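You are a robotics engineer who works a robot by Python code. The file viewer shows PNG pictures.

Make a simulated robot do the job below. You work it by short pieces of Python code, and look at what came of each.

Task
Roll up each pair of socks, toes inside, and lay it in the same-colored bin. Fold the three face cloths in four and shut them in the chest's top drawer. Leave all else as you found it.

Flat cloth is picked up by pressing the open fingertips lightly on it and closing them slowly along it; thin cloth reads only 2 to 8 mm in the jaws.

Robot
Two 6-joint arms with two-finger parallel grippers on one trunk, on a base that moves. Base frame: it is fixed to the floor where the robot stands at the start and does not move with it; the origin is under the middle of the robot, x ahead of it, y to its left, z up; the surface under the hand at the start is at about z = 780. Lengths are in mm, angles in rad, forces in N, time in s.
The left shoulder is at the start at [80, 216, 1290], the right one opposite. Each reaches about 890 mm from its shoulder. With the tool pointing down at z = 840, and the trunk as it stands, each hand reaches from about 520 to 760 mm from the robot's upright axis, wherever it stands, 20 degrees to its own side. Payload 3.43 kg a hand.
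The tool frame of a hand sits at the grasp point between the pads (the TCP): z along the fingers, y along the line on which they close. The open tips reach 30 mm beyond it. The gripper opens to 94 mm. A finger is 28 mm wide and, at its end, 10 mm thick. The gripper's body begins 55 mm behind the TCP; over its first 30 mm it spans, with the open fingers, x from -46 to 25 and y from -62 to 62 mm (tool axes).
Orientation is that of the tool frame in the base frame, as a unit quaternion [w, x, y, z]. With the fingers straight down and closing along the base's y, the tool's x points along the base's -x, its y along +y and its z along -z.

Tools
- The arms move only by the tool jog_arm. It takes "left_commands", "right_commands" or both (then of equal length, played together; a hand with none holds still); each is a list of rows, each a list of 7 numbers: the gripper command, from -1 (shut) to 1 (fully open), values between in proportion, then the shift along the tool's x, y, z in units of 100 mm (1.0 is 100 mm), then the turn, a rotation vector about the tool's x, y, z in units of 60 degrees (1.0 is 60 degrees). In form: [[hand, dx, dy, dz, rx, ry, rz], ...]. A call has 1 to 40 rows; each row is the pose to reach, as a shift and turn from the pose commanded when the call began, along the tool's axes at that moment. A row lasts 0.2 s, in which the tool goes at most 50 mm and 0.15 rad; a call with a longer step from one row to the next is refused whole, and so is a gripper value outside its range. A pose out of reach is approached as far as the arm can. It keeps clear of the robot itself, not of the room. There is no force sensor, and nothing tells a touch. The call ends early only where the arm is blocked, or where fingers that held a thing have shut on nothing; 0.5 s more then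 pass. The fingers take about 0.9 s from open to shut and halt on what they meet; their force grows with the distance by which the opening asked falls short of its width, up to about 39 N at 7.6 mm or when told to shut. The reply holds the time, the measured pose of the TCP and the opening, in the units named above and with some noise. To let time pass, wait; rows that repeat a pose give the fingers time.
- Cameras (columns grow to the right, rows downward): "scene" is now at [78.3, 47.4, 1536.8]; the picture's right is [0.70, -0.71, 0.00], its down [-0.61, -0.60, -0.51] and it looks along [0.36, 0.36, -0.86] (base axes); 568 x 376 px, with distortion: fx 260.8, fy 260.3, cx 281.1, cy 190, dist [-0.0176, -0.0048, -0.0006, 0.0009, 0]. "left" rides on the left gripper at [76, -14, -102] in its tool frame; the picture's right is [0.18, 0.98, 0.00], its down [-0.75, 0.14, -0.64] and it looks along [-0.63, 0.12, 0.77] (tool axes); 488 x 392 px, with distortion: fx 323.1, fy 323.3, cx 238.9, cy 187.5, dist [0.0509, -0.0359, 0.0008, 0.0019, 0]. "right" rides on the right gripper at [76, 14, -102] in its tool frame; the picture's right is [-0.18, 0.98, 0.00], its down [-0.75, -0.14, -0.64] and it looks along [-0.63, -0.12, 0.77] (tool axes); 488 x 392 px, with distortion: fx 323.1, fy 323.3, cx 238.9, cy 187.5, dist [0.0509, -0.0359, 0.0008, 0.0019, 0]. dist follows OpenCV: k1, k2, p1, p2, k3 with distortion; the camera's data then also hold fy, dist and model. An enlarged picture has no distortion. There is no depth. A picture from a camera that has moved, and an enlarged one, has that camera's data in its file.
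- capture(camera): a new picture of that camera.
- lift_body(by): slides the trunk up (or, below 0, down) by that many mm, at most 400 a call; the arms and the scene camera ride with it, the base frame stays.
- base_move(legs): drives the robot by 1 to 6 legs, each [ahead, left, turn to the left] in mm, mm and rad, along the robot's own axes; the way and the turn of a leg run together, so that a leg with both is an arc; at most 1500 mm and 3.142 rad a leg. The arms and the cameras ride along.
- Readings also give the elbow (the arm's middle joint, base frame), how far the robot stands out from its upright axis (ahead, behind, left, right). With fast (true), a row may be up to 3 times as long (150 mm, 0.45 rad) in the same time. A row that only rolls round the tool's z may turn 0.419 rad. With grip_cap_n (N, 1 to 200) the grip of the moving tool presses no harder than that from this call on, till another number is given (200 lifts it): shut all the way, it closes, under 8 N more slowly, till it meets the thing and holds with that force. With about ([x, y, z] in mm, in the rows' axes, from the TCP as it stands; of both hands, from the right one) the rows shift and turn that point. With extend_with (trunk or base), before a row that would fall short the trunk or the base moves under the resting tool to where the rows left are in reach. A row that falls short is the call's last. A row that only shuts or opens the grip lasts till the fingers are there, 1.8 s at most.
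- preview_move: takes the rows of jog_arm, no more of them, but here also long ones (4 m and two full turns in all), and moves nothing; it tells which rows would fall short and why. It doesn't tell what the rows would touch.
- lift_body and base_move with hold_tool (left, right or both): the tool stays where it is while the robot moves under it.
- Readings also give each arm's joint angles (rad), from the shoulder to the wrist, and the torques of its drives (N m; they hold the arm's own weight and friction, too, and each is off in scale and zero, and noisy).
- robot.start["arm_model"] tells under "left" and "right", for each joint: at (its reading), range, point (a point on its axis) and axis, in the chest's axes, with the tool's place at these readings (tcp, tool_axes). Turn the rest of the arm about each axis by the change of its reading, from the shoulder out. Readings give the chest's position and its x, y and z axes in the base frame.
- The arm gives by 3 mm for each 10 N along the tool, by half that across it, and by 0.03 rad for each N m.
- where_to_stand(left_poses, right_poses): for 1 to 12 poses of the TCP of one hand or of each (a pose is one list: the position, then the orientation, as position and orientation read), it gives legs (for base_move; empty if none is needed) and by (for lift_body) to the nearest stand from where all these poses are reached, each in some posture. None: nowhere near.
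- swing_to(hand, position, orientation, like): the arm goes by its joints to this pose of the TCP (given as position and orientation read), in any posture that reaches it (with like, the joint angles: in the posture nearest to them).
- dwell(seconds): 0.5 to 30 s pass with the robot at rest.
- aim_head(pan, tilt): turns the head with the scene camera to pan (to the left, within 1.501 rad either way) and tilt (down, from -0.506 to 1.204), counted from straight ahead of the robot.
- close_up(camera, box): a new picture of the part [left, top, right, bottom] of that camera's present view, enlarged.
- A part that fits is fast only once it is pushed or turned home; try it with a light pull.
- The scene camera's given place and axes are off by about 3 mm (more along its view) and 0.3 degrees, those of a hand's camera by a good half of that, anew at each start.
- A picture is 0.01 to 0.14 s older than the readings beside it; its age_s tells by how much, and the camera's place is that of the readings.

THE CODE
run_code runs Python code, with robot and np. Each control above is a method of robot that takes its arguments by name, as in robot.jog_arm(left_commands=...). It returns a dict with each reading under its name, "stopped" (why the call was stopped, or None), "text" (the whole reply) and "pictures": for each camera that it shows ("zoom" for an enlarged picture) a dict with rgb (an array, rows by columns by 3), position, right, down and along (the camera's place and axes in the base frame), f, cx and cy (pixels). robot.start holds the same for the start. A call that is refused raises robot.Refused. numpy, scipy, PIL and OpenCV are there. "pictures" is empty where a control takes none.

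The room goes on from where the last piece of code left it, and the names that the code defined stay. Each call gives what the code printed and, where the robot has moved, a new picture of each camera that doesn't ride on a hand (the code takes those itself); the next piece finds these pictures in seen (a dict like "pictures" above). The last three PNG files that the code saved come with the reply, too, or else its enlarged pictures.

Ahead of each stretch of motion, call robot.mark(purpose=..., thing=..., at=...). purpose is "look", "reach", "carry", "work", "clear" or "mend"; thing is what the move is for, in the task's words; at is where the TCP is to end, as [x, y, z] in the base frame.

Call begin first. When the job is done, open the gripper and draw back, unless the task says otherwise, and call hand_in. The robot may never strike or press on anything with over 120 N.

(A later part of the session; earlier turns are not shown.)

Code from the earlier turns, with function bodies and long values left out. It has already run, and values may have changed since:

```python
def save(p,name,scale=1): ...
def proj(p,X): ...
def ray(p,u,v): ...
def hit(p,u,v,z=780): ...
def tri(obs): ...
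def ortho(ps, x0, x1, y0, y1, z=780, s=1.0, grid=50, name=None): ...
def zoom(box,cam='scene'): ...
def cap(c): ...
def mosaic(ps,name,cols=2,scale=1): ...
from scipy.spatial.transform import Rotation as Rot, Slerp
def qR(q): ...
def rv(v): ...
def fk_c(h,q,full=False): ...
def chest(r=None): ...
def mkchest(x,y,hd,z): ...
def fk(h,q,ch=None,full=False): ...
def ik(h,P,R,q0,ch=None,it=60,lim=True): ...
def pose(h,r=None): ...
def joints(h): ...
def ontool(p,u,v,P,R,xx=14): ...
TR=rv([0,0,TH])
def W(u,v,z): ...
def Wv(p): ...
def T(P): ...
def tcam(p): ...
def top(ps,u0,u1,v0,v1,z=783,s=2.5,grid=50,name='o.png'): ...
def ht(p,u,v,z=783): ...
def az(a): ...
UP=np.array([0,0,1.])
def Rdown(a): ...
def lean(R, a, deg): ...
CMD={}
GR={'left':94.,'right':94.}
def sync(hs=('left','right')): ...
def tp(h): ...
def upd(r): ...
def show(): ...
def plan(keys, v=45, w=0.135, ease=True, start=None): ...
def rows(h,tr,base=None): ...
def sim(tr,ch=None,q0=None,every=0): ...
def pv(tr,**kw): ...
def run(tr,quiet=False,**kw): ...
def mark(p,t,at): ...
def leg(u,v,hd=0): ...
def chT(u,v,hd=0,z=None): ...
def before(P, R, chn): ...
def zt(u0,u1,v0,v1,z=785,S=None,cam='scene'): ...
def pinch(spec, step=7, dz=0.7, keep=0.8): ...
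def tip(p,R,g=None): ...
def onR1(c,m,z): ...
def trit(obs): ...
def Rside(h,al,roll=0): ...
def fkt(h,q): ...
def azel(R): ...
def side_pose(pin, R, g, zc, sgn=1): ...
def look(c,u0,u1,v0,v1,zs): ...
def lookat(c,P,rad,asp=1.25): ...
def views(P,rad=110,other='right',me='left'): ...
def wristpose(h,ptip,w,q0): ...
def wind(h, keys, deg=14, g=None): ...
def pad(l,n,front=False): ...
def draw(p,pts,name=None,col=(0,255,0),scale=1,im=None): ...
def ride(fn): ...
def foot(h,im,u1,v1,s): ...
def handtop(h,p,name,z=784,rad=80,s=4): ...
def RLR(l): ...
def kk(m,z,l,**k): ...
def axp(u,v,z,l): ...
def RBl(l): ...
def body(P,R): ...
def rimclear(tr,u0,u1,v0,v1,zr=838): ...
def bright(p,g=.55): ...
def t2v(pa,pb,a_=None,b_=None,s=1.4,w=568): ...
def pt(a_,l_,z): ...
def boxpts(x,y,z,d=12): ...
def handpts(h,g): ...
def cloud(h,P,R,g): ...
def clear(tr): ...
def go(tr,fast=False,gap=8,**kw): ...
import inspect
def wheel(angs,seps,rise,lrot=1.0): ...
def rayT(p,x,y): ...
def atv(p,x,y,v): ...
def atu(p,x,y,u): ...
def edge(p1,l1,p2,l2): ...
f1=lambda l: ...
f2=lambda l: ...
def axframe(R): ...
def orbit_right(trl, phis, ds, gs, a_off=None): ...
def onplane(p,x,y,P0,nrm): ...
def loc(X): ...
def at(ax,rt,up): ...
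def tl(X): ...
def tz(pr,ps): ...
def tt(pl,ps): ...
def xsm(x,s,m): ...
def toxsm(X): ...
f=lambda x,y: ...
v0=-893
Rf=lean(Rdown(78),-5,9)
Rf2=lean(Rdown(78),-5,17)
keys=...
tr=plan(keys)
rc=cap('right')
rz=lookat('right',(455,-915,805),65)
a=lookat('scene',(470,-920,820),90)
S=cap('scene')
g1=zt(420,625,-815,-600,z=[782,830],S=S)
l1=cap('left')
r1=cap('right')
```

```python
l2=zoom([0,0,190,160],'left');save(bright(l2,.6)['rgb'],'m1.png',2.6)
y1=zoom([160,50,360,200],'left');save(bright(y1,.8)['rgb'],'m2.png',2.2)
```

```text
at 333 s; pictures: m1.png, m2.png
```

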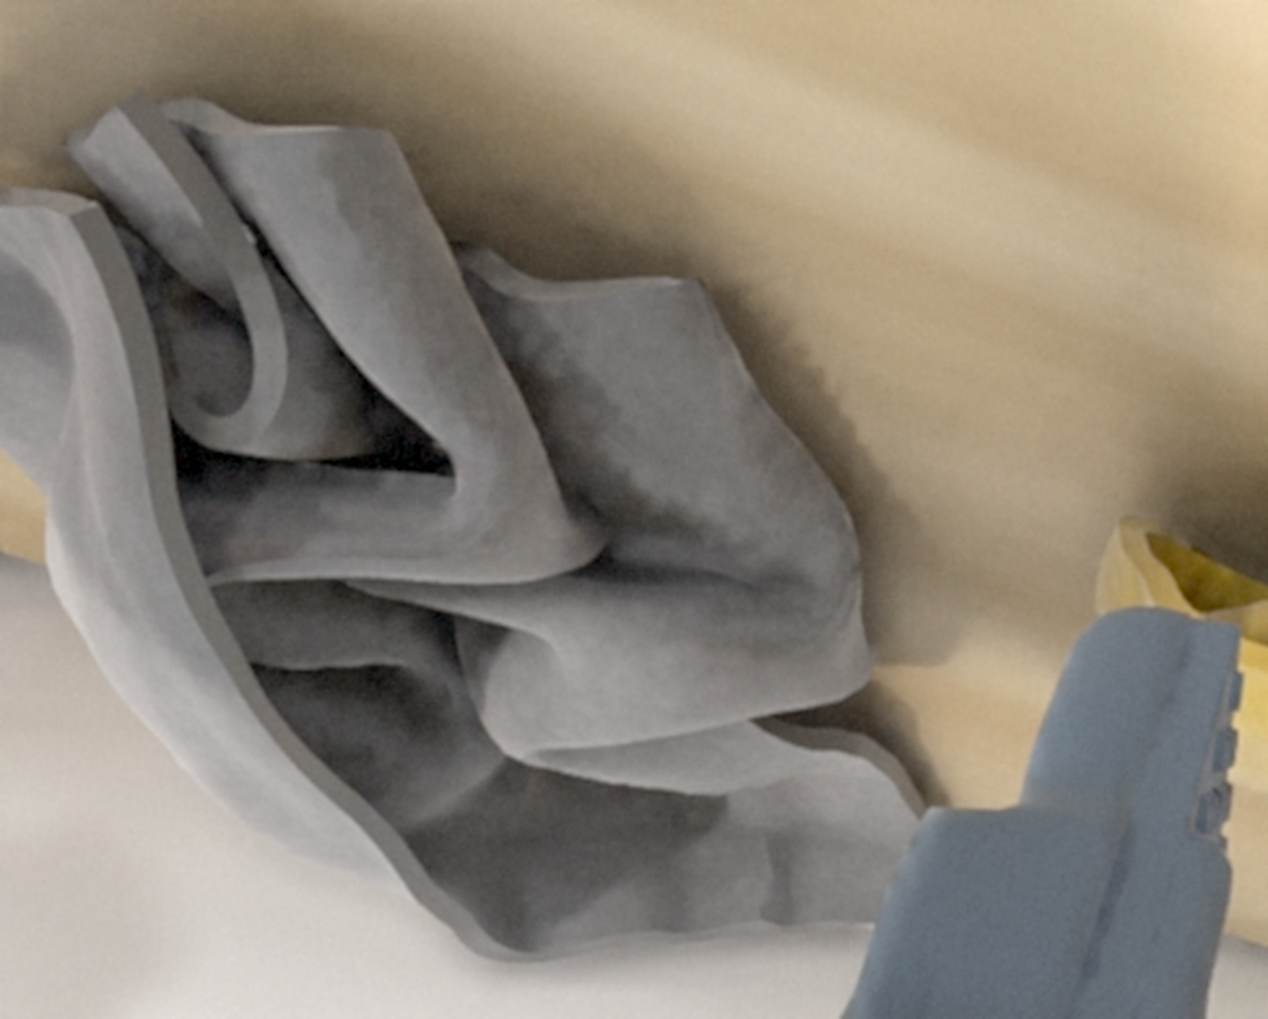

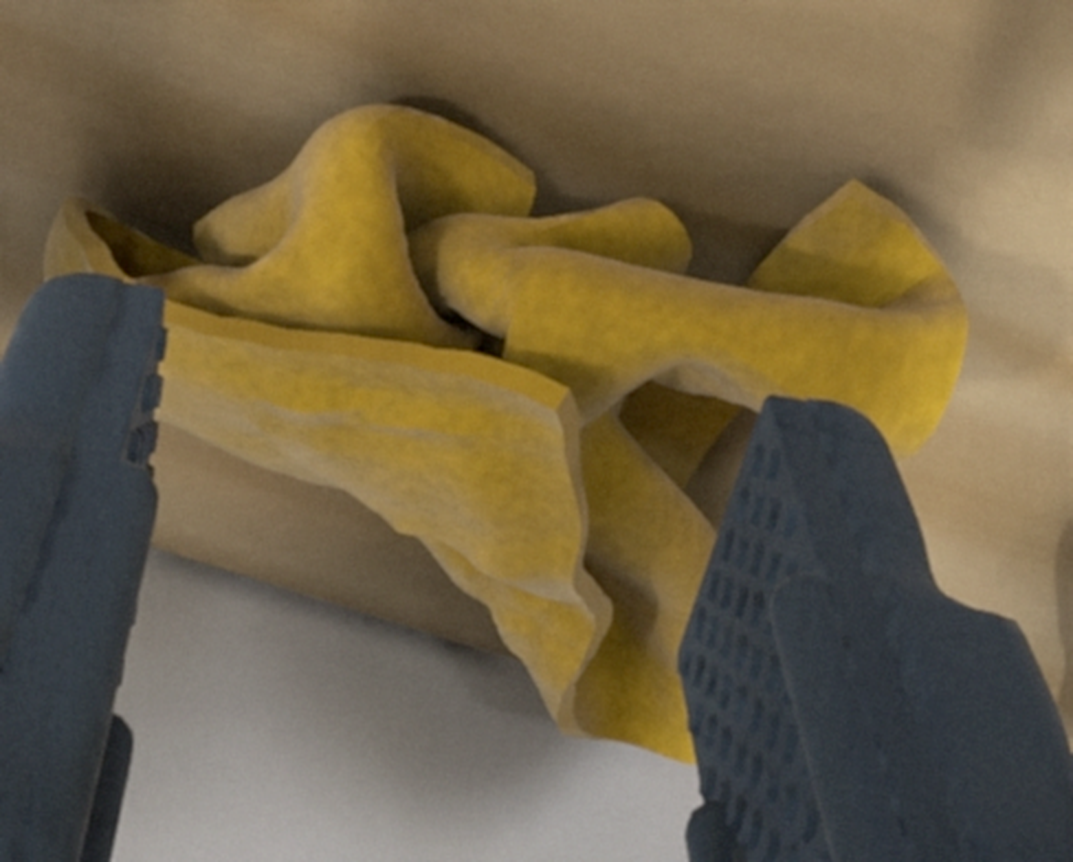

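```python
def corr(p,o=(4,-4,0)):
    q=dict(p);q['position']=p['position']+TR@np.array(o,float);return q
gc=corr(g1)
G={}
for nm,s_,l_ in [('C1',(805,555),(90,208)),('C3',(480,630),(697,280)),('C4',(790,630),(135,100)),('C4b',(885,578),(68,150)),('pleat',(655,657),(388,130)),('apex',(615,25),(515,955)),('e1',(735,330),(195,585)),('e2',(660,170),(330,785)),('wall',(435,100),(775,920)),('bend',(385,300),(865,745))]:
    X,e=trit([(gc,s_[0]/2.2,s_[1]/2.2),(l2,l_[0]/2.6,l_[1]/2.6)]);G[nm]=X;print(nm,X.round(),e[0])
print('C2',atu(gc,297/2.2,152/2.2,610),[ht(gc,1085/2.2,430/2.2,z) for z in (785,800)])
```

```text
C1 [ 478. -746.  809.] 0.6
C3 [ 478. -673.  786.] 0.2
C4 [ 468. -742.  797.] 1.0
C4b [ 494. -762.  786.] 1.5
pleat [ 466. -713.  790.] 0.2
apex [ 623. -699.  830.] 1.1
e1 [ 518. -731.  836.] 0.7
e2 [ 556. -715.  844.] 1.8
wall [ 623. -656.  807.] 0.2
bend [ 577. -645.  789.] 1.0
C2 [ 610.  -624.   802.8] [array([ 538. , -807.2,  785. ]), array([ 523.2, -807. ,  800. ])]
at 333 s; pictures: none, as the robot has not moved
```

```python
show()
def Rpin(azc,ln,azl=None):
    # camera side at azimuth azc, tips leaned by ln toward azl
    return lean(Rdown(azc),(azc+180) if azl is None else azl,ln)
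RL1=Rpin(195,22)
Ltarget=np.array([492,-676,786.])
Lk=tip(Ltarget+np.array([-12,0,55]),RL1,38)
RR1=Rpin(175,25);Rk=(np.array([360,-880,945.]),RR1,40)
tr=plan([{'left':(np.array([410,-630,925.]),Rpin(193,23),44),'right':(np.array([400,-875,950.]),lean(Rdown(130),-5,23),44)},{'left':Lk,'right':Rk}])
sim({'left':[tip(Ltarget,RL1,36)]})
mark('reach','grey face cloth',Ltarget+UP*28)
if go(tr): sync()
l1=cap('left');l2=lookat('left',(490,-685,790),45);r2=lookat('right',(500,-720,800),90)
mosaic([bright(l1,.6),bright(l2,.6),bright(r2,.6)],'m1.png',2,1.5)
handtop('left',bright(l2,.6),'o.png',z=785,rad=60,s=6)
```

```text
t 332.5 stopped None chest [-290.7 -790.2 1270.3] hd -0.1
  left [ 330.  -560.8  959.9] err [ 0.1 -0.   0.1] [0. 0. 0.] open 48.4 q [   2.   26.    0.  106.    1. -107.    9.] tau [-0.1, 15.42, -0.04, 6.83, -0.04, 0.54, 0.08]
  right [ 442.2 -867.1  923.7] err [0.4 0.  0.5] [0.2 0.3 0.1] open 48.4 q [-14.  47.   0.  62.  -6. -90. 113.] tau [0.42, 17.85, -0.07, 10.43, -0.05, 0.32, 0.06]
left 1 rows; worst 0.0 min [-11.  61.   0.  13. -12. -55.  32.] max [-11.  61.   0.  13. -12. -55.  32.] end [-11.  61.   0.  13. -12. -55.  32.] elbow zmin 1128
left 14 rows; worst 0.0 min [ -11.   27.    0.   47.  -10. -106.   10.] max [  1.  49.   0. 104.  -0. -76.  27.] end [-11.  49.   0.  47. -10. -76.  27.] elbow zmin 964
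right 14 rows; worst 0.0 min [ -16.   31.    0.   64.   -9. -101.   17.] max [-14.  46.   0.  93.  -7. -91. 109.] end [ -16.   31.    0.   93.   -9. -101.   17.] elbow zmin 981
hand gap min 76 at row 13 lowest {'left': 836, 'right': 886}
every row is in reach
t 336.1 stopped None chest [-290.7 -790.2 1270.3] hd -0.1
  left [ 468.8 -679.2  868.9] err [-0.3 -0.3  0.1] [ 0.1 -0.2 -0.6] open 38.2 q [-12.  49.   0.  48. -10. -77.  27.] tau [-0.09, 22.27, 0.0, 7.49, -0.26, 0.5, 0.11]
  right [ 360.4 -880.2  945.9] err [ 0.4 -0.2  0.9] [ 0.3 -0.   0.1] open 39.4 q [ -15.   32.    0.   93.   -8. -101.   17.] tau [-0.03, 14.53, -0.18, 9.34, -0.24, 0.34, 0.07]
at 336 s; pictures: scene, m1.png, o.png
```

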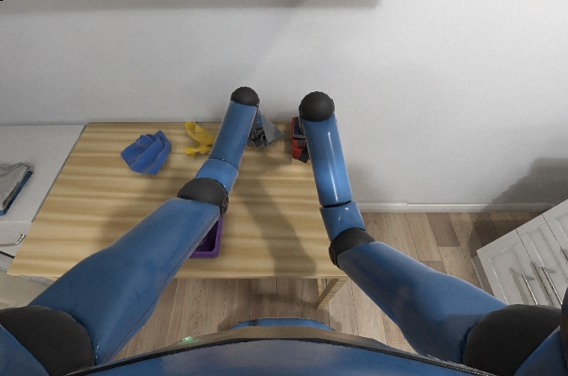

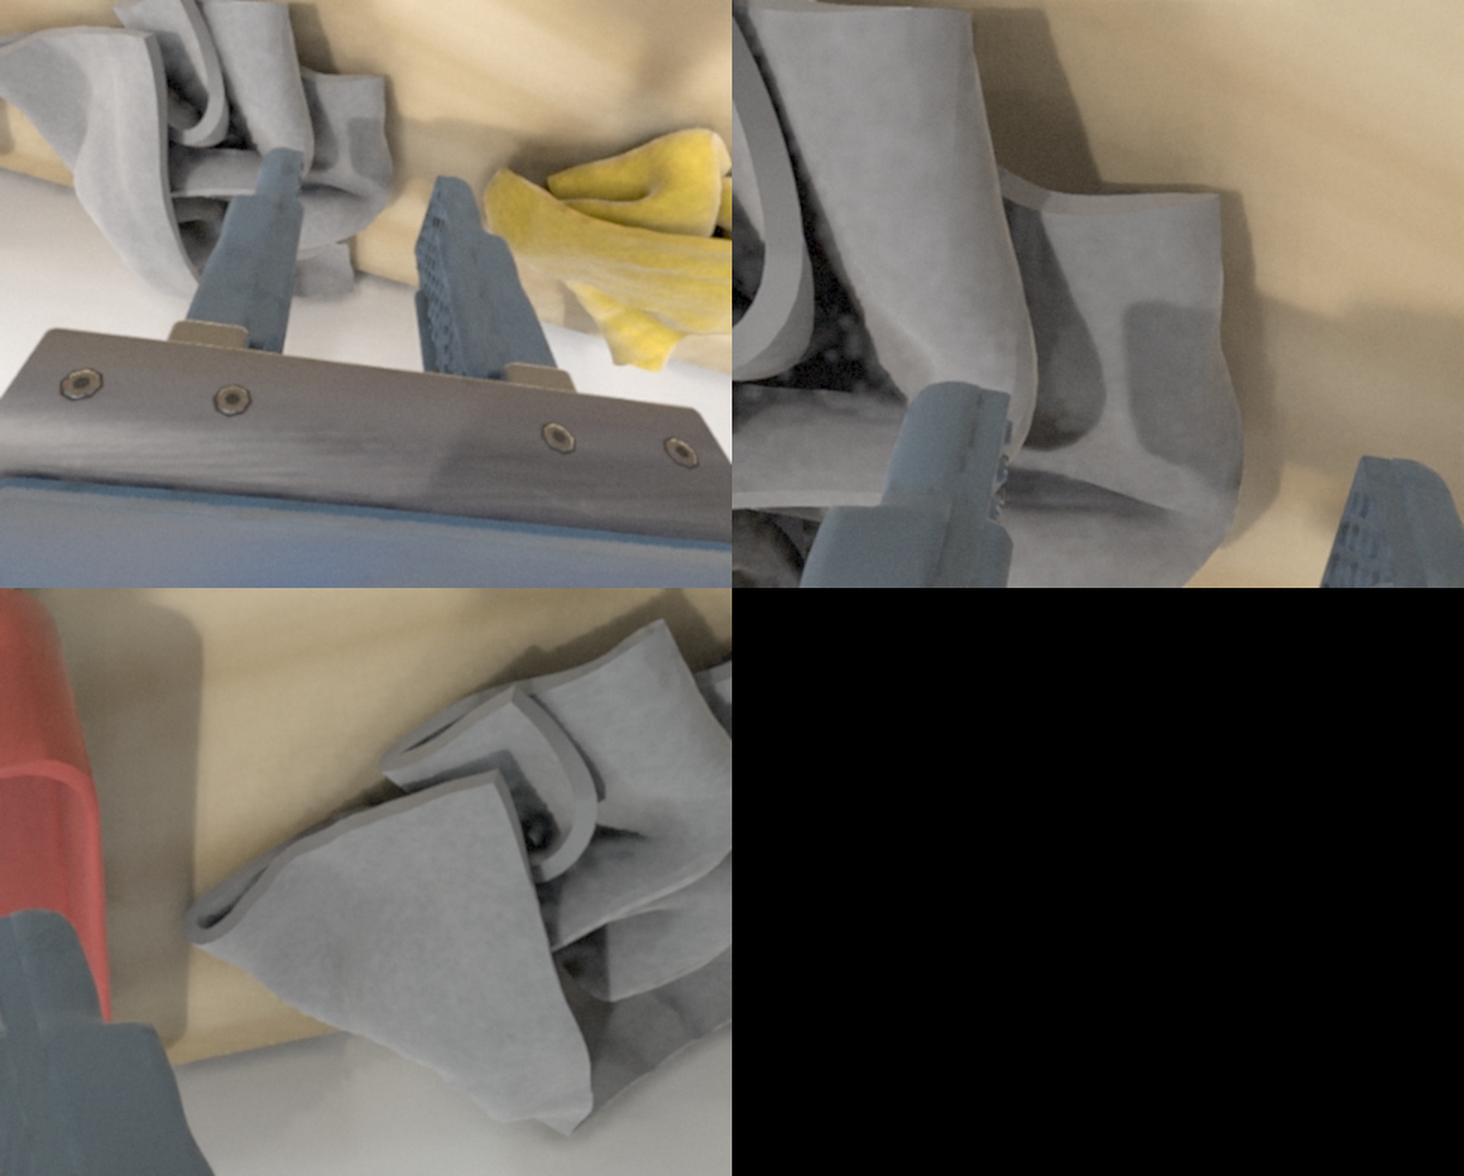

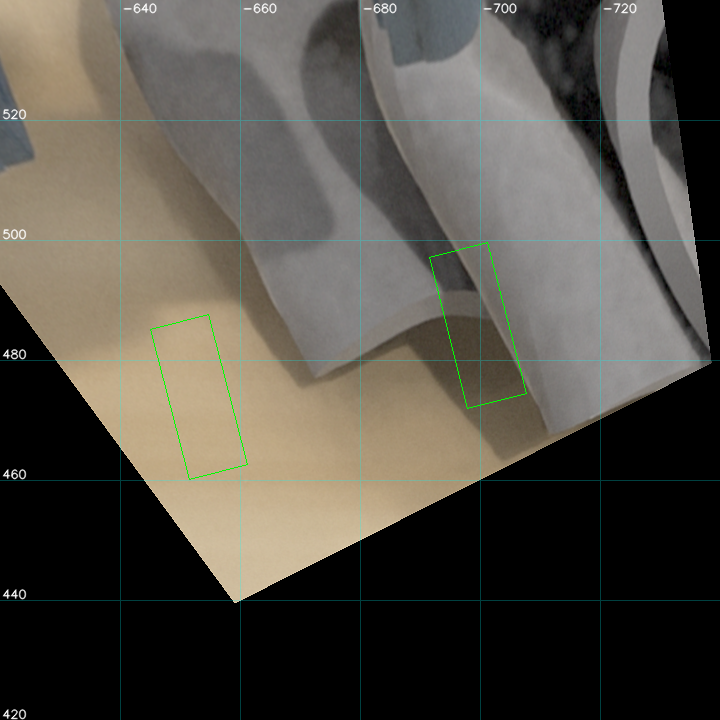

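```python
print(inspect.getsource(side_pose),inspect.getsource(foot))
def tipcorners(P,R,g,sg): return np.array([P+R[:,2]*30+R[:,1]*sg*(g/2+t)+R[:,0]*k for t in(0,10) for k in(-14,14)])
def cpose(pin,R,d,g,zpin=783.0,zpush=780.6):
    # pin: (u,v) of the middle of the pinning pad's lower edge; d: direction from the pushing finger to the pin
    sg=np.sign(R[:,1]@d);ang=np.arcsin((zpin-zpush)/g)
    cur=np.arcsin(sg*R[2,1]);axr=np.cross(sg*R[:,1],UP);axr/=np.linalg.norm(axr)
    R=rv(axr*(ang-cur))@R
    P=np.array([pin[0],pin[1],800.])-R[:,1]*sg*g/2-30*R[:,2]
    P[2]+=zpin-tipcorners(P,R,g,sg)[:,2].min()
    return P,R,g
def grab(spec,step=6,keep=.9,rise=.8):
    n=int(np.ceil(max(GR[h] for h in spec)/step));tr={}
    for h,d in spec.items():
        P,R=CMD[h];g0=GR[h];sg=np.sign(R[:,1]@d) if d is not None else 0;tr[h]=[]
        for i in range(1,n+4):
            g=g0*max(0,1-i/n);f=np.clip((i-.7)/n,0,1)
            m=sg*R[:,1]*keep*(g0-7)/2*f
            tr[h].append((P+m+UP*rise*f,R,g))
    return tr
dL=az(-72)
K=cpose((505,-683),Rpin(198,24,10),dL,36)
print(K[0],tipcorners(*K,1).round(1),tipcorners(*K,-1).round(1))
tr=plan([{'left':(K[0]+np.array([-4,7,16]),K[1],36),'v':25},{'left':K,'v':9}])
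mark('reach','grey face cloth',K[0]);go(tr)
l2=zoom([130,20,380,220],'left');r2=lookat('right',(500,-700,800),70)
mosaic([bright(l2,.6),bright(r2,.6)],'m1.png',2,1.5)
```

```text
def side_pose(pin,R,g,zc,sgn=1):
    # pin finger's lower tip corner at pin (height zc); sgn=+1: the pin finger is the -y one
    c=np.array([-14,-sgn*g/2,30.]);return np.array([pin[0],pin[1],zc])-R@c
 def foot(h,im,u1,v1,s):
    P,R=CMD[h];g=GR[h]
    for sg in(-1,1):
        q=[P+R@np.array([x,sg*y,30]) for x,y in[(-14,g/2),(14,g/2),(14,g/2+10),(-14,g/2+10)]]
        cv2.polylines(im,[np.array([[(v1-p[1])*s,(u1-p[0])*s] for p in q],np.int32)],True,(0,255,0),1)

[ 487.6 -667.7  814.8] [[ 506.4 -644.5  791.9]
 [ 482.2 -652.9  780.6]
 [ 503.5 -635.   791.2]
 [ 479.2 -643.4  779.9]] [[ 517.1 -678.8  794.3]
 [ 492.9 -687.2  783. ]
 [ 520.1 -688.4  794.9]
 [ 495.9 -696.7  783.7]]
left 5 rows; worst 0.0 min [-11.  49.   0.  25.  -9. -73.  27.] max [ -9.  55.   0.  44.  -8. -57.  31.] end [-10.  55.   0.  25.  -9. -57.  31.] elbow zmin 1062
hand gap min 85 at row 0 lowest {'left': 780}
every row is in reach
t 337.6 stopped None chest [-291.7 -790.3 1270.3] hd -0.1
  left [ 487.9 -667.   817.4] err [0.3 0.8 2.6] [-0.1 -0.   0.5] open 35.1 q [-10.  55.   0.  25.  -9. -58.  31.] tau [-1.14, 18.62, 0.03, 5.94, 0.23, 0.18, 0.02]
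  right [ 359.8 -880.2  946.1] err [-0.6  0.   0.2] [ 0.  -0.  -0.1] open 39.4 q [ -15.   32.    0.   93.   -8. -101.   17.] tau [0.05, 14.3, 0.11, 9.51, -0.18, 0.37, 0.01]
at 338 s; pictures: scene, m1.png
```

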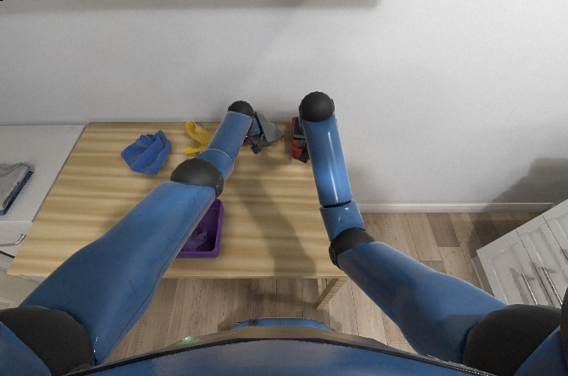

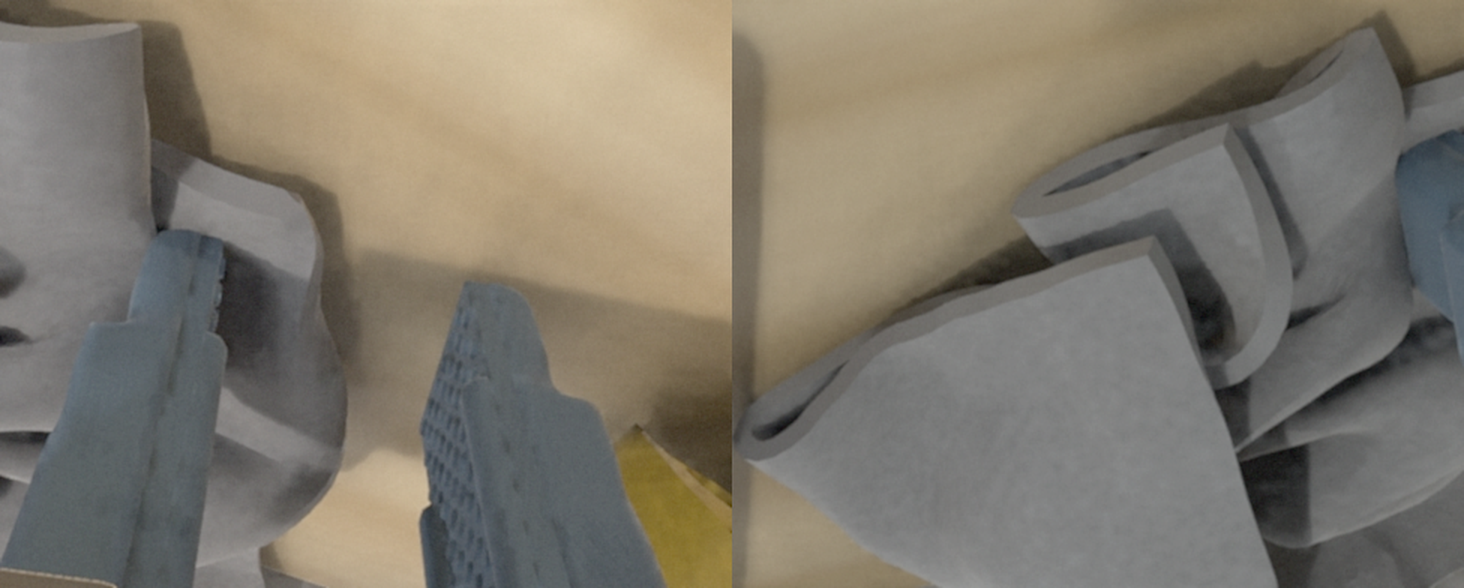

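```python
run(grab({'left':dL},rise=1.5),grip_cap_n=200)
l2=zoom([130,20,380,220],'left');r2=lookat('right',(500,-700,800),70)
mosaic([bright(l2,.6),bright(r2,.6)],'m1.png',2,1.5)
```

```text
t 340.0 stopped None chest [-291.3 -790.2 1269.3] hd -0.1
  left [ 491.  -679.3  819.1] err [-0.4  0.9  1.9] [0.2 0.2 0.4] open 5.5 q [-11.  61.   0.  15. -10. -53.  34.] tau [-0.95, 20.73, -0.03, 5.93, 0.09, 0.3, 0.09]
  right [ 359.9 -880.5  946. ] err [-0.4 -0.2  0.1] [ 0.  -0.  -0.1] open 39.4 q [ -15.   32.    0.   93.   -8. -101.   17.] tau [-0.02, 14.34, -0.04, 9.29, -0.2, 0.36, 0.05]
at 340 s; pictures: scene, m1.png
```

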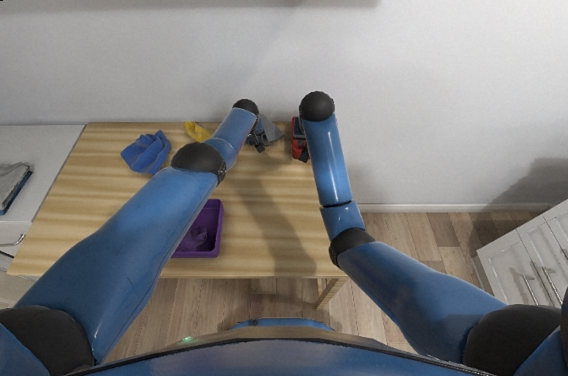

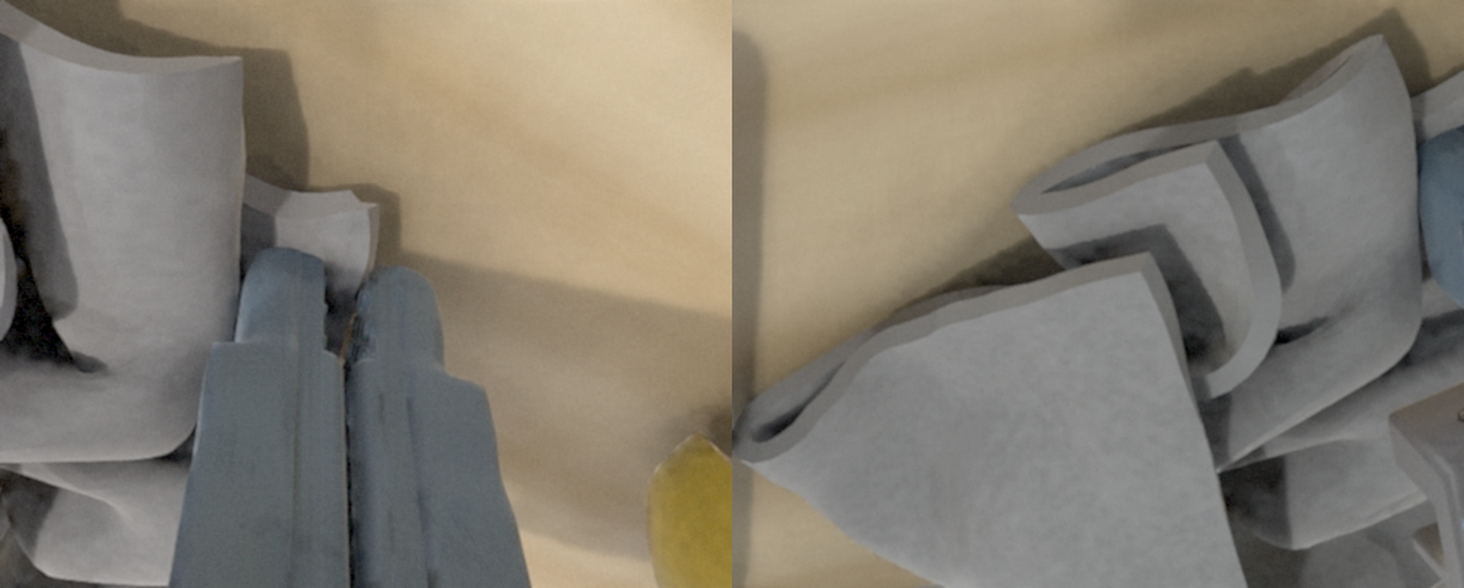

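```python
PL,RL=CMD['left']
RL2=Rpin(185,28,0)
Pe=np.array([335,-615,935.])
tr=plan([{'left':(PL+np.array([-20,8,22]),RL,0),'v':22},{'left':(Pe,RL2,0),'v':32}])
mark('carry','grey face cloth',Pe)
if go(tr): sync(['left'])
a=lookat('scene',(450,-700,820),150);r1=cap('right');l1=cap('left')
mosaic([bright(a,.7),bright(r1,.6),bright(l1,.6)],'m1.png',2,1.5)
```

```text
left 8 rows; worst 0.0 min [ -11.   23.    0.   31.   -9. -100.    9.] max [ -5.  53.   0. 104.  -2. -61.  31.] end [  -5.   23.    0.  104.   -2. -100.    9.] elbow zmin 951
hand gap min 84 at row 0 lowest {'left': 791}
every row is in reach
t 342.1 stopped None chest [-290.8 -790.3 1269.3] hd -0.1
  left [ 334.6 -616.1  934.9] err [-0.4 -1.1 -0.1] [-0.   0.2  0.7] open 3.1 q [  -5.   23.    0.  104.   -3. -100.   10.] tau [-0.54, 15.65, 0.01, 6.89, -0.14, 0.52, 0.03]
  right [ 360.2 -880.5  945.6] err [-0.2 -0.3 -0.3] [ 0.  -0.  -0.1] open 39.4 q [ -15.   32.    0.   93.   -8. -101.   17.] tau [-0.16, 14.1, -0.09, 9.42, -0.22, 0.39, 0.05]
at 342 s; pictures: scene, m1.png
```

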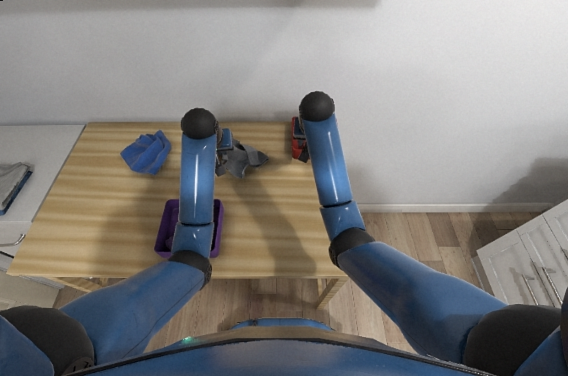

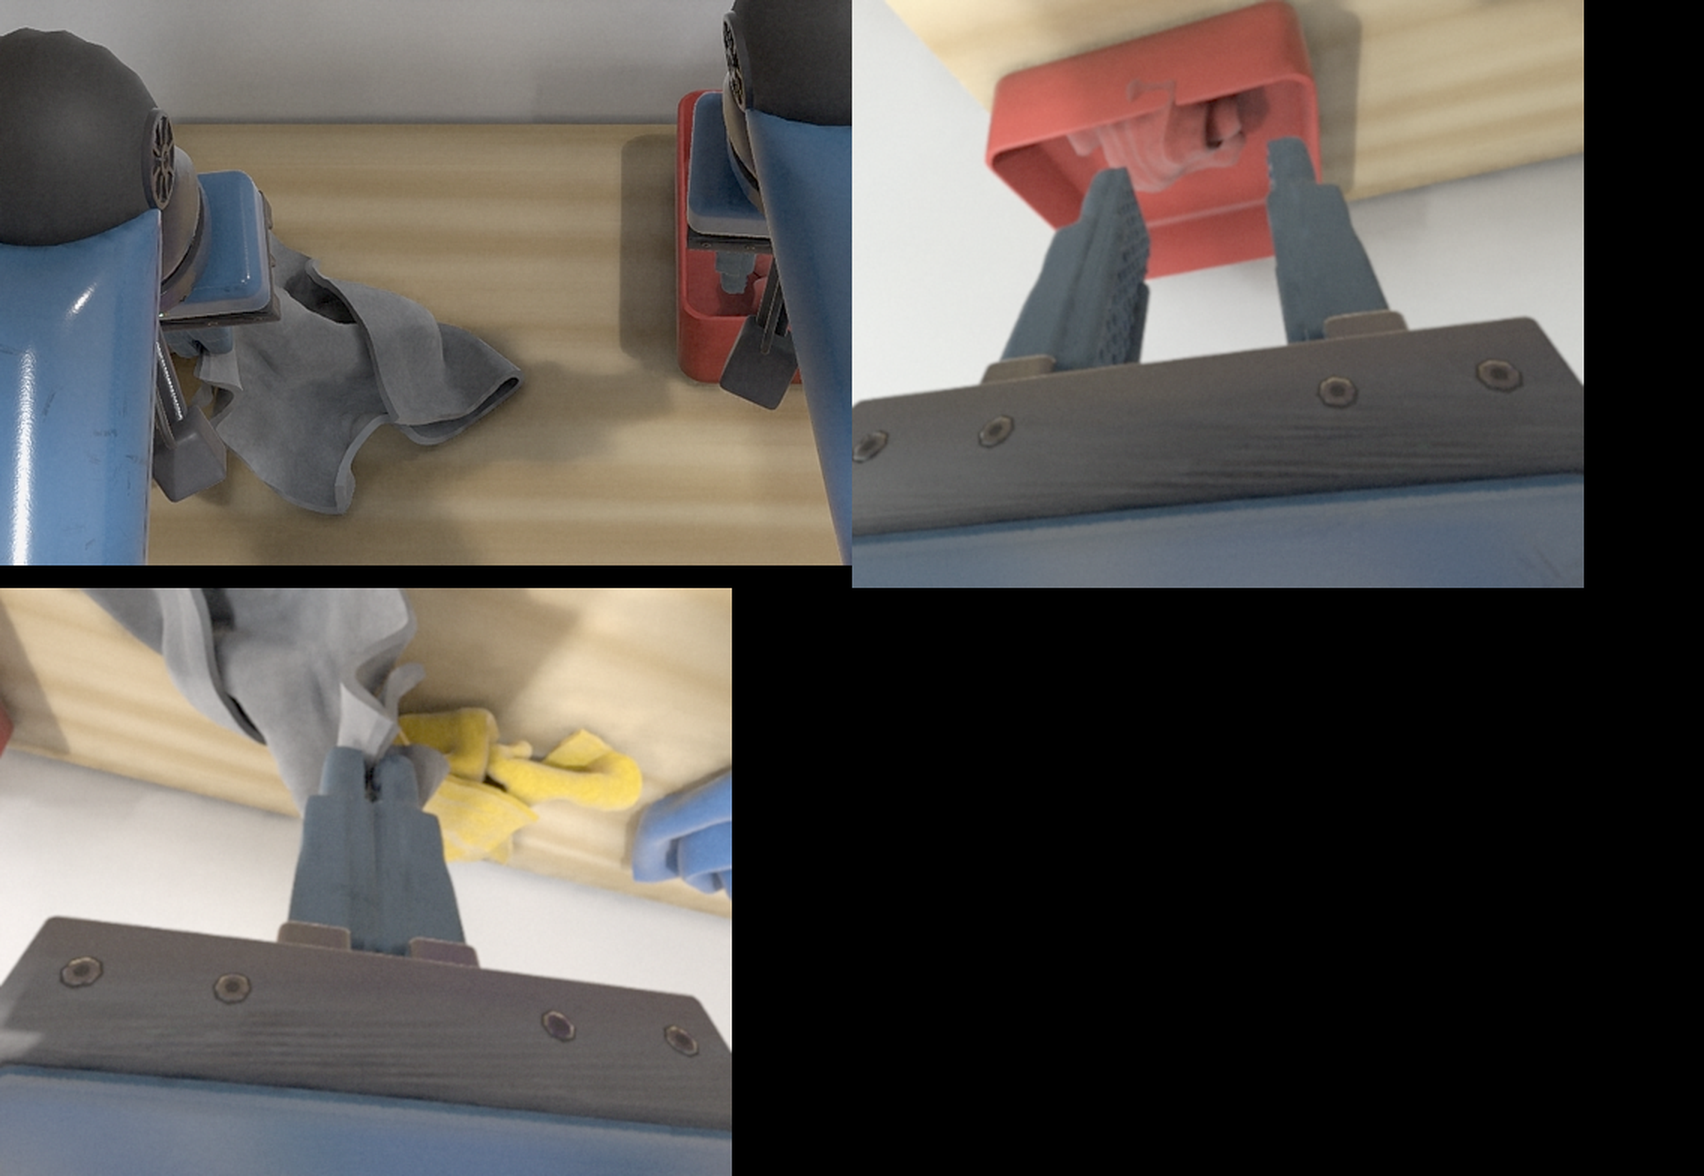

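```python
S=cap('scene');g1=zt(300,520,-790,-590,z=[782,830],S=S)
save(bright(g1,.6)['rgb'],'m1.png',2)
top([corr(bright(g1,.6))],300,540,-800,-560,z=786,s=4,grid=20)
```

```text
at 342 s; pictures: m1.png, o.png
```

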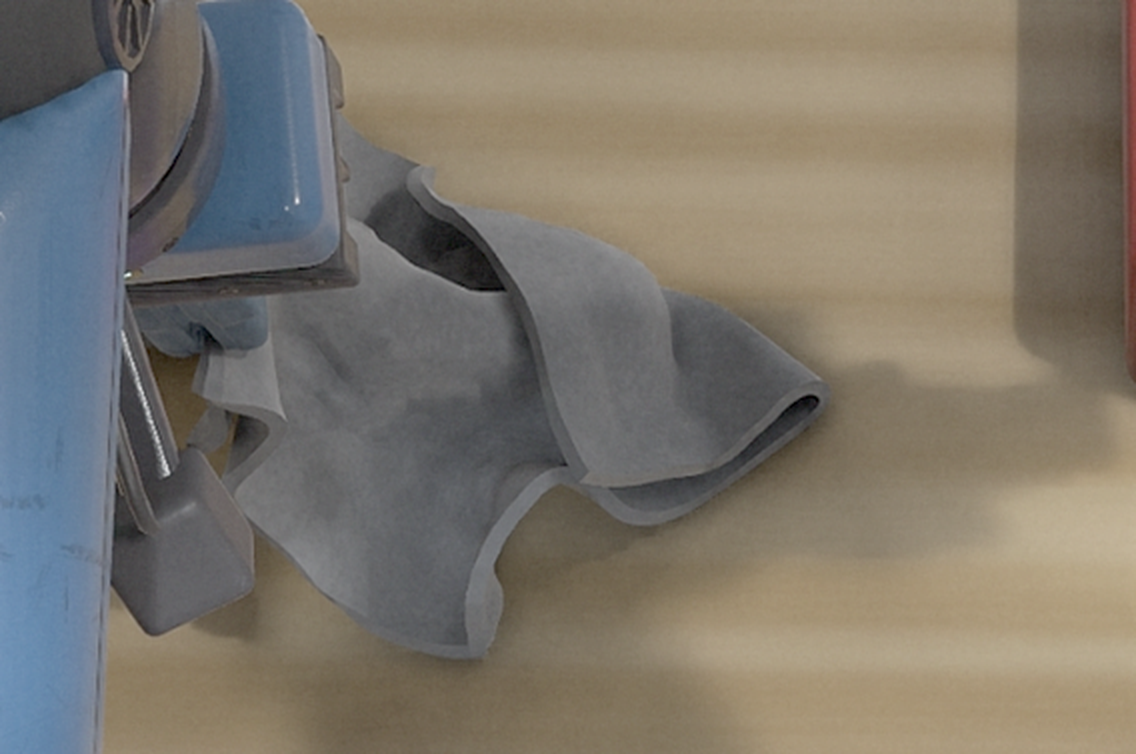

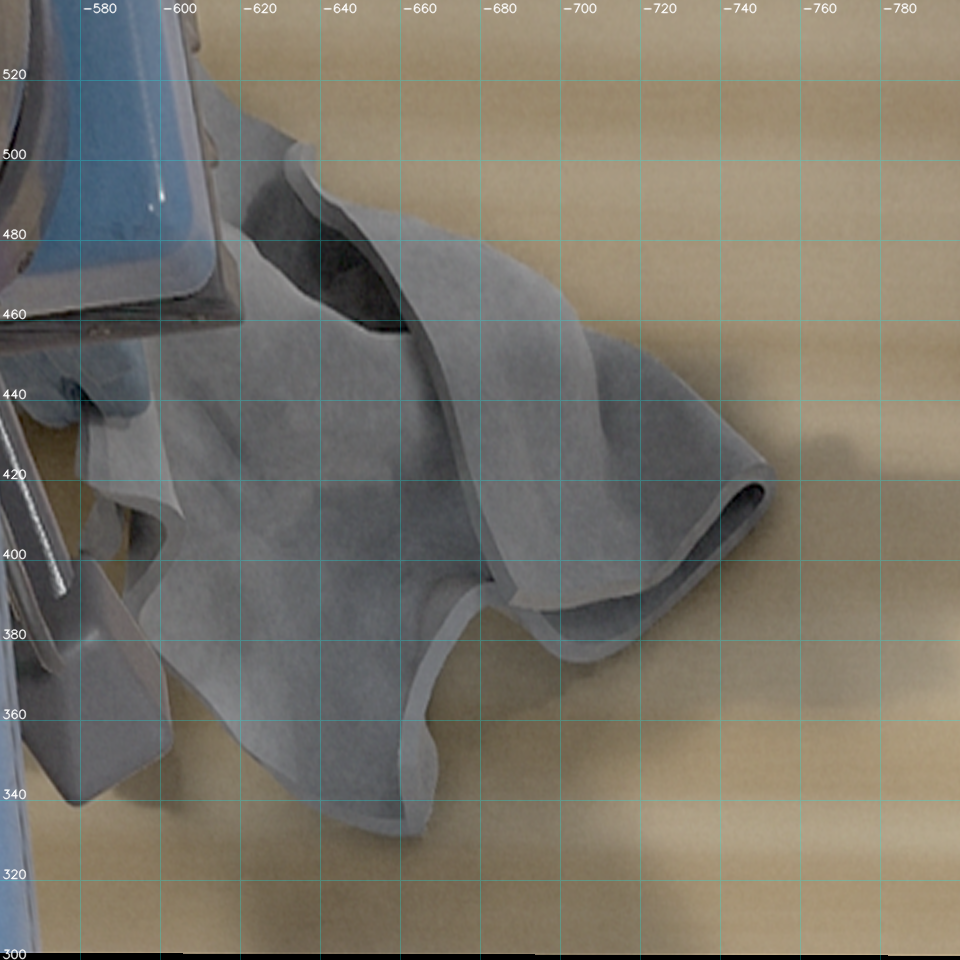

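```python
PL,RL=CMD['left']
Lk=(np.array([335,-505,905.]),Rpin(180,24,0),0)
RR1=Rpin(180,16,0);Rk=tip((335,-690,860),RR1,44)
tr=plan([{'left':(np.array([335,-555,925.]),Rpin(182,26,0),0),'right':(np.array([340,-800,925.]),Rpin(178,21,0),42)},{'left':Lk,'right':Rk}],v=36)
mark('reach','grey face cloth',Rk[0])
if go(tr): sync()
r1=cap('right');l1=cap('left');a=lookat('scene',(380,-620,820),150)
mosaic([bright(a,.7),bright(r1,.6),bright(l1,.6)],'m1.png',2,1.5)
```

```text
left 7 rows; worst 0.0 min [  -3.   23.    0.   99.   -2. -100.   -7.] max [  9.  24.   0. 104.   4. -99.   8.] end [  9.  24.   0.  99.   4. -99.  -7.] elbow zmin 951
right 7 rows; worst 0.0 min [ -33.   32.    0.   68.   -9. -102.   18.] max [-17.  41.   0.  93.  -8. -95.  31.] end [-33.  41.   0.  68.  -9. -95.  31.] elbow zmin 980
hand gap min 61 at row 6 lowest {'left': 872, 'right': 856}
every row is in reach
t 344.2 stopped None chest [-290.7 -790.6 1269.3] hd -0.1
  left [ 336.  -504.9  905.2] err [1.  0.1 0.2] [ 0.2  0.1 -0.4] open 3.1 q [  9.  24.   0.  99.   3. -99.  -8.] tau [0.33, 15.98, -0.03, 7.57, 0.08, 0.45, 0.0]
  right [ 326.6 -690.6  888.3] err [-0.1 -0.6 -0.5] [-0.2 -0.  -0. ] open 42.1 q [-33.  41.   0.  68.  -9. -95.  32.] tau [0.27, 16.04, -0.17, 10.53, -0.11, 0.2, 0.0]
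at 344 s; pictures: scene, m1.png
```

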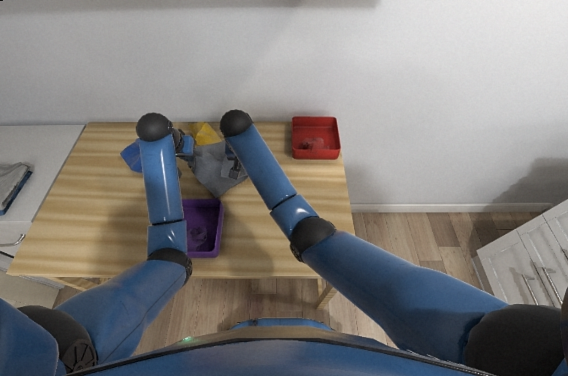

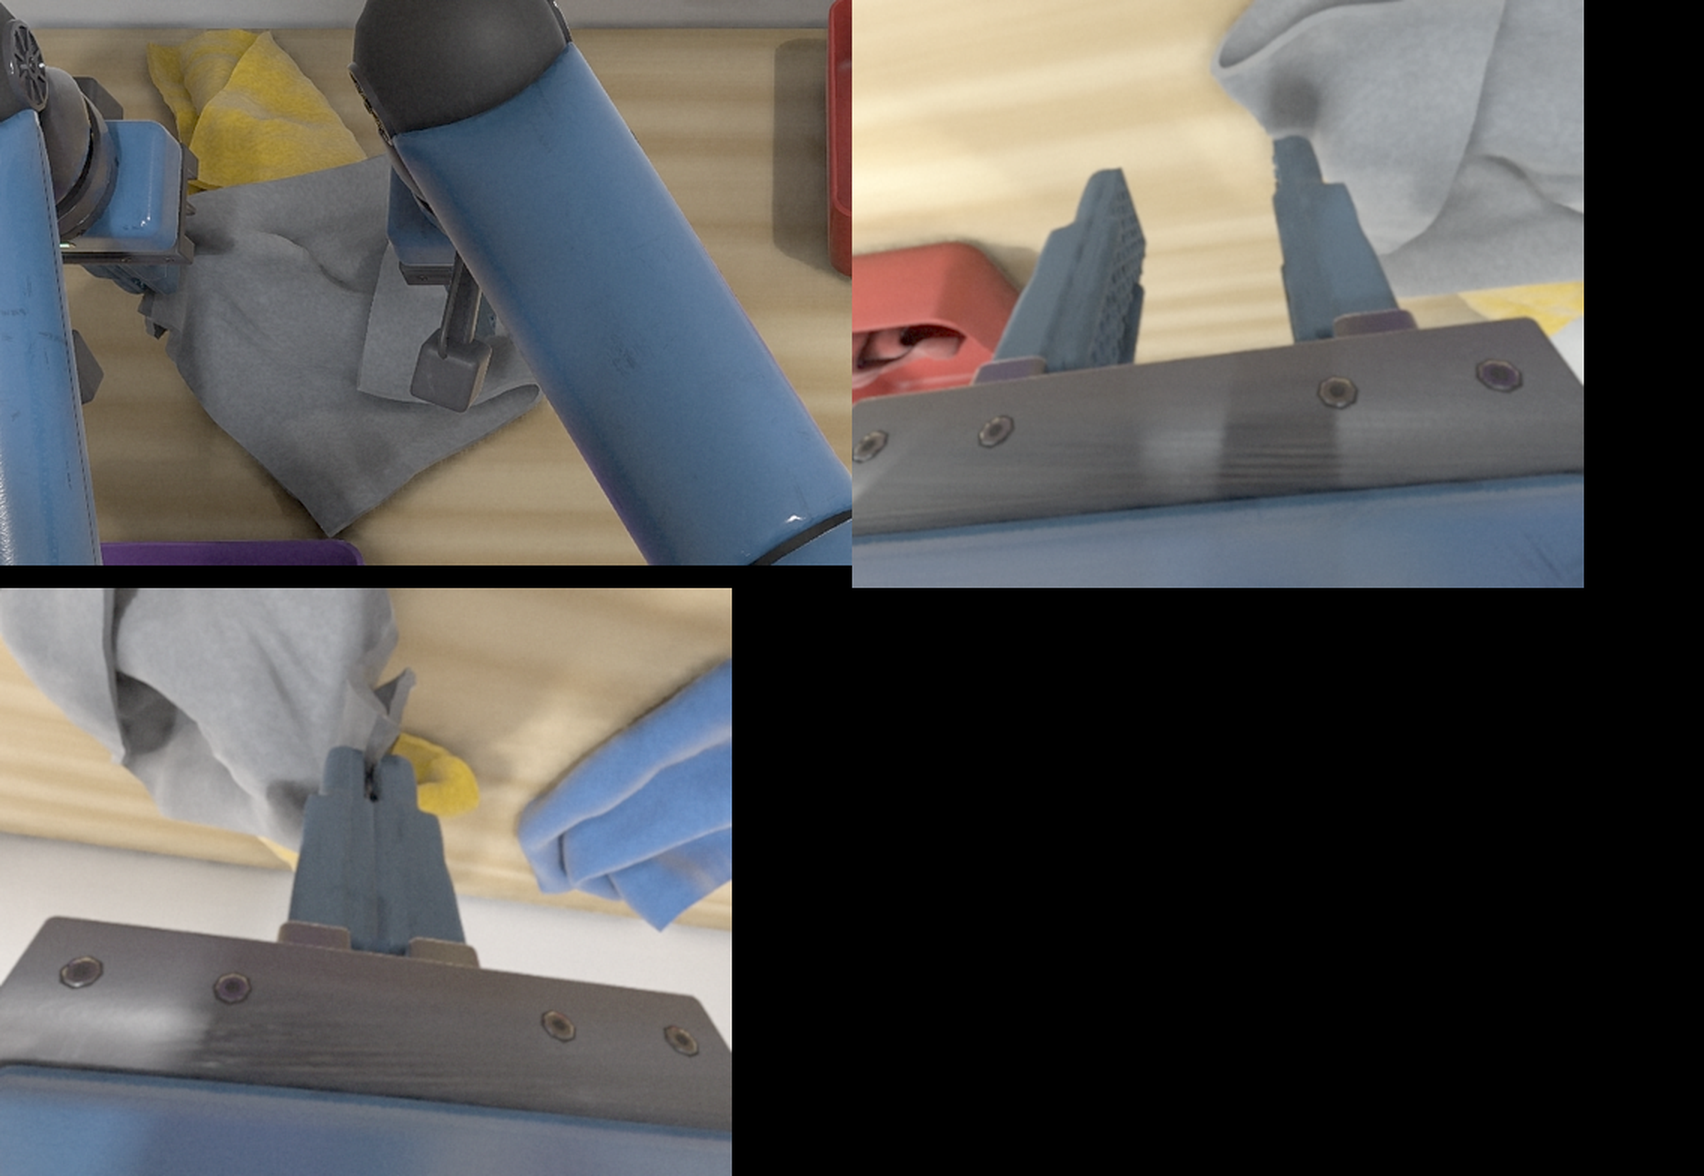

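```python
S=cap('scene');g1=zt(230,400,-720,-520,z=[782,800],S=S)
top([corr(bright(g1,.6))],220,400,-720,-520,z=784,s=4,grid=20)
```

```text
at 344 s; pictures: o.png
```

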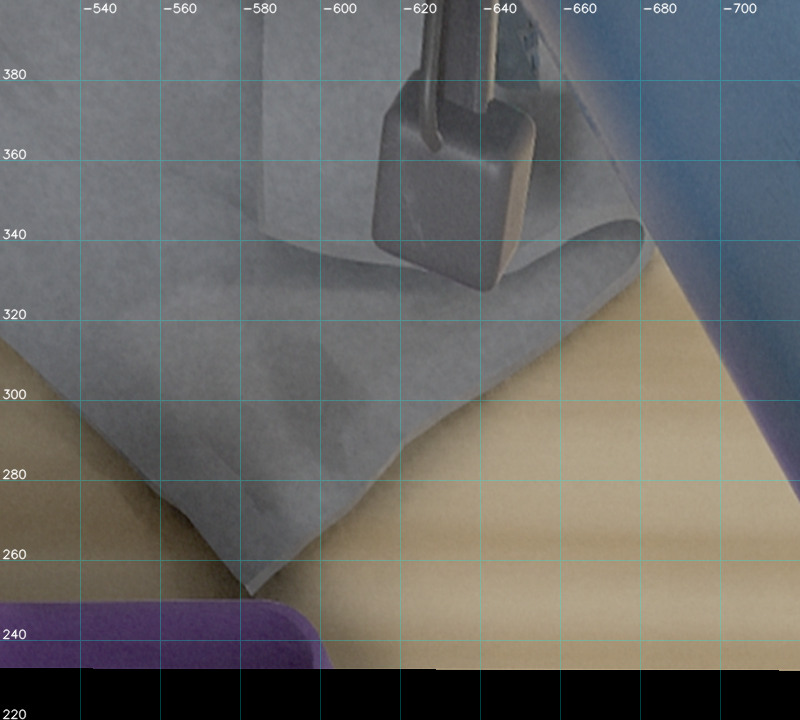

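```python
PL,RL=CMD['left'];tipL=PL+30*RL[:,2]
for ca in (134,150,165,-46,-30):
    d=az(ca-90) if ca>0 else az(ca+90)
    K=cpose((280,-576),lean(Rdown(ca),0,10),d,36)
    q,e,er=ik('right',Wv(K[0]),TR@K[1],joints('right'))
    print(ca,np.degrees(q).round(),round(e,1),end=' ');clear({'right':[K]})
    L2=tip(tipL,lean(Rdown(170),-40,30),0);clear({'right':[K],'left':[L2]})
```

```text
134 [-44.  50.   0.  37.  -7. -84.  90.] 0.0 hand gap min 4 at row 0 lowest {'right': 780}
hand gap min 23 at row 0 lowest {'right': 780, 'left': 869}
150 [-43.  48.   0.  42.  -7. -84.  74.] 0.0 hand gap min 4 at row 0 lowest {'right': 780}
hand gap min 27 at row 0 lowest {'right': 780, 'left': 869}
165 [-43.  46.   0.  46.  -6. -83.  58.] 0.0 hand gap min 5 at row 0 lowest {'right': 780}
hand gap min 27 at row 0 lowest {'right': 780, 'left': 869}
-46 [-44.  50.   0.  37.  -7. -84. -90.] 0.0 hand gap min 3 at row 0 lowest {'right': 780}
hand gap min 24 at row 0 lowest {'right': 780, 'left': 869}
-30 [ -43.   48.    0.   42.   -7.  -84. -106.] 0.0 hand gap min 5 at row 0 lowest {'right': 780}
hand gap min 27 at row 0 lowest {'right': 780, 'left': 869}
at 344 s; pictures: none, as the robot has not moved
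```

```python
dR=az(58);K=cpose((280,-577),lean(Rdown(148),0,10),dR,38)
L2=tip(tipL,lean(Rdown(170),-40,32),0)
pre=(K[0]+UP*32,K[1],38)
tr=plan([{'right':(np.array([295,-645,872.]),Slerp([0,1],Rot.from_matrix([CMD['right'][1],K[1]]))(.6).as_matrix(),40),'left':L2},{'right':pre,'left':L2}],v=30)
mark('reach','grey face cloth',K[0])
if go(tr): sync(['right'])
r1=cap('right');mosaic([bright(r1,.6)],'m1.png',1,1.5)
handtop('right',bright(r1,.6),'o.png',z=784,rad=60,s=6)
```

```text
left 6 rows; worst 0.0 min [ 11.  24.   0.  93.   8. -99. -19.] max [ 18.  26.   0.  98.  27. -99. -10.] end [ 18.  26.   0.  93.  27. -99. -19.] elbow zmin 954
right 6 rows; worst 0.0 min [-43.  41.   0.  49.  -9. -96.  36.] max [-34.  47.   0.  68.  -7. -91.  75.] end [-43.  47.   0.  49.  -7. -91.  75.] elbow zmin 1019
hand gap min 10 at row 5 lowest {'left': 868, 'right': 812}
every row is in reach
t 345.9 stopped None chest [-290.7 -790.5 1269.3] hd -0.1
  left [ 336.2 -494.7  903.3] err [ 0.2 -0.1  0.1] [0.1 0.1 0.2] open 3.1 q [ 18.  26.   0.  93.  27. -99. -19.] tau [-0.13, 15.85, 0.1, 7.33, 0.45, 0.43, 0.09]
  right [ 265.3 -592.   846. ] err [0.  0.4 0.5] [ 0.1  0.4 -0.3] open 39.4 q [-43.  47.   0.  49.  -7. -91.  75.] tau [0.77, 17.06, -0.23, 10.09, -0.07, 0.0, -0.01]
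at 346 s; pictures: scene, m1.png, o.png
```

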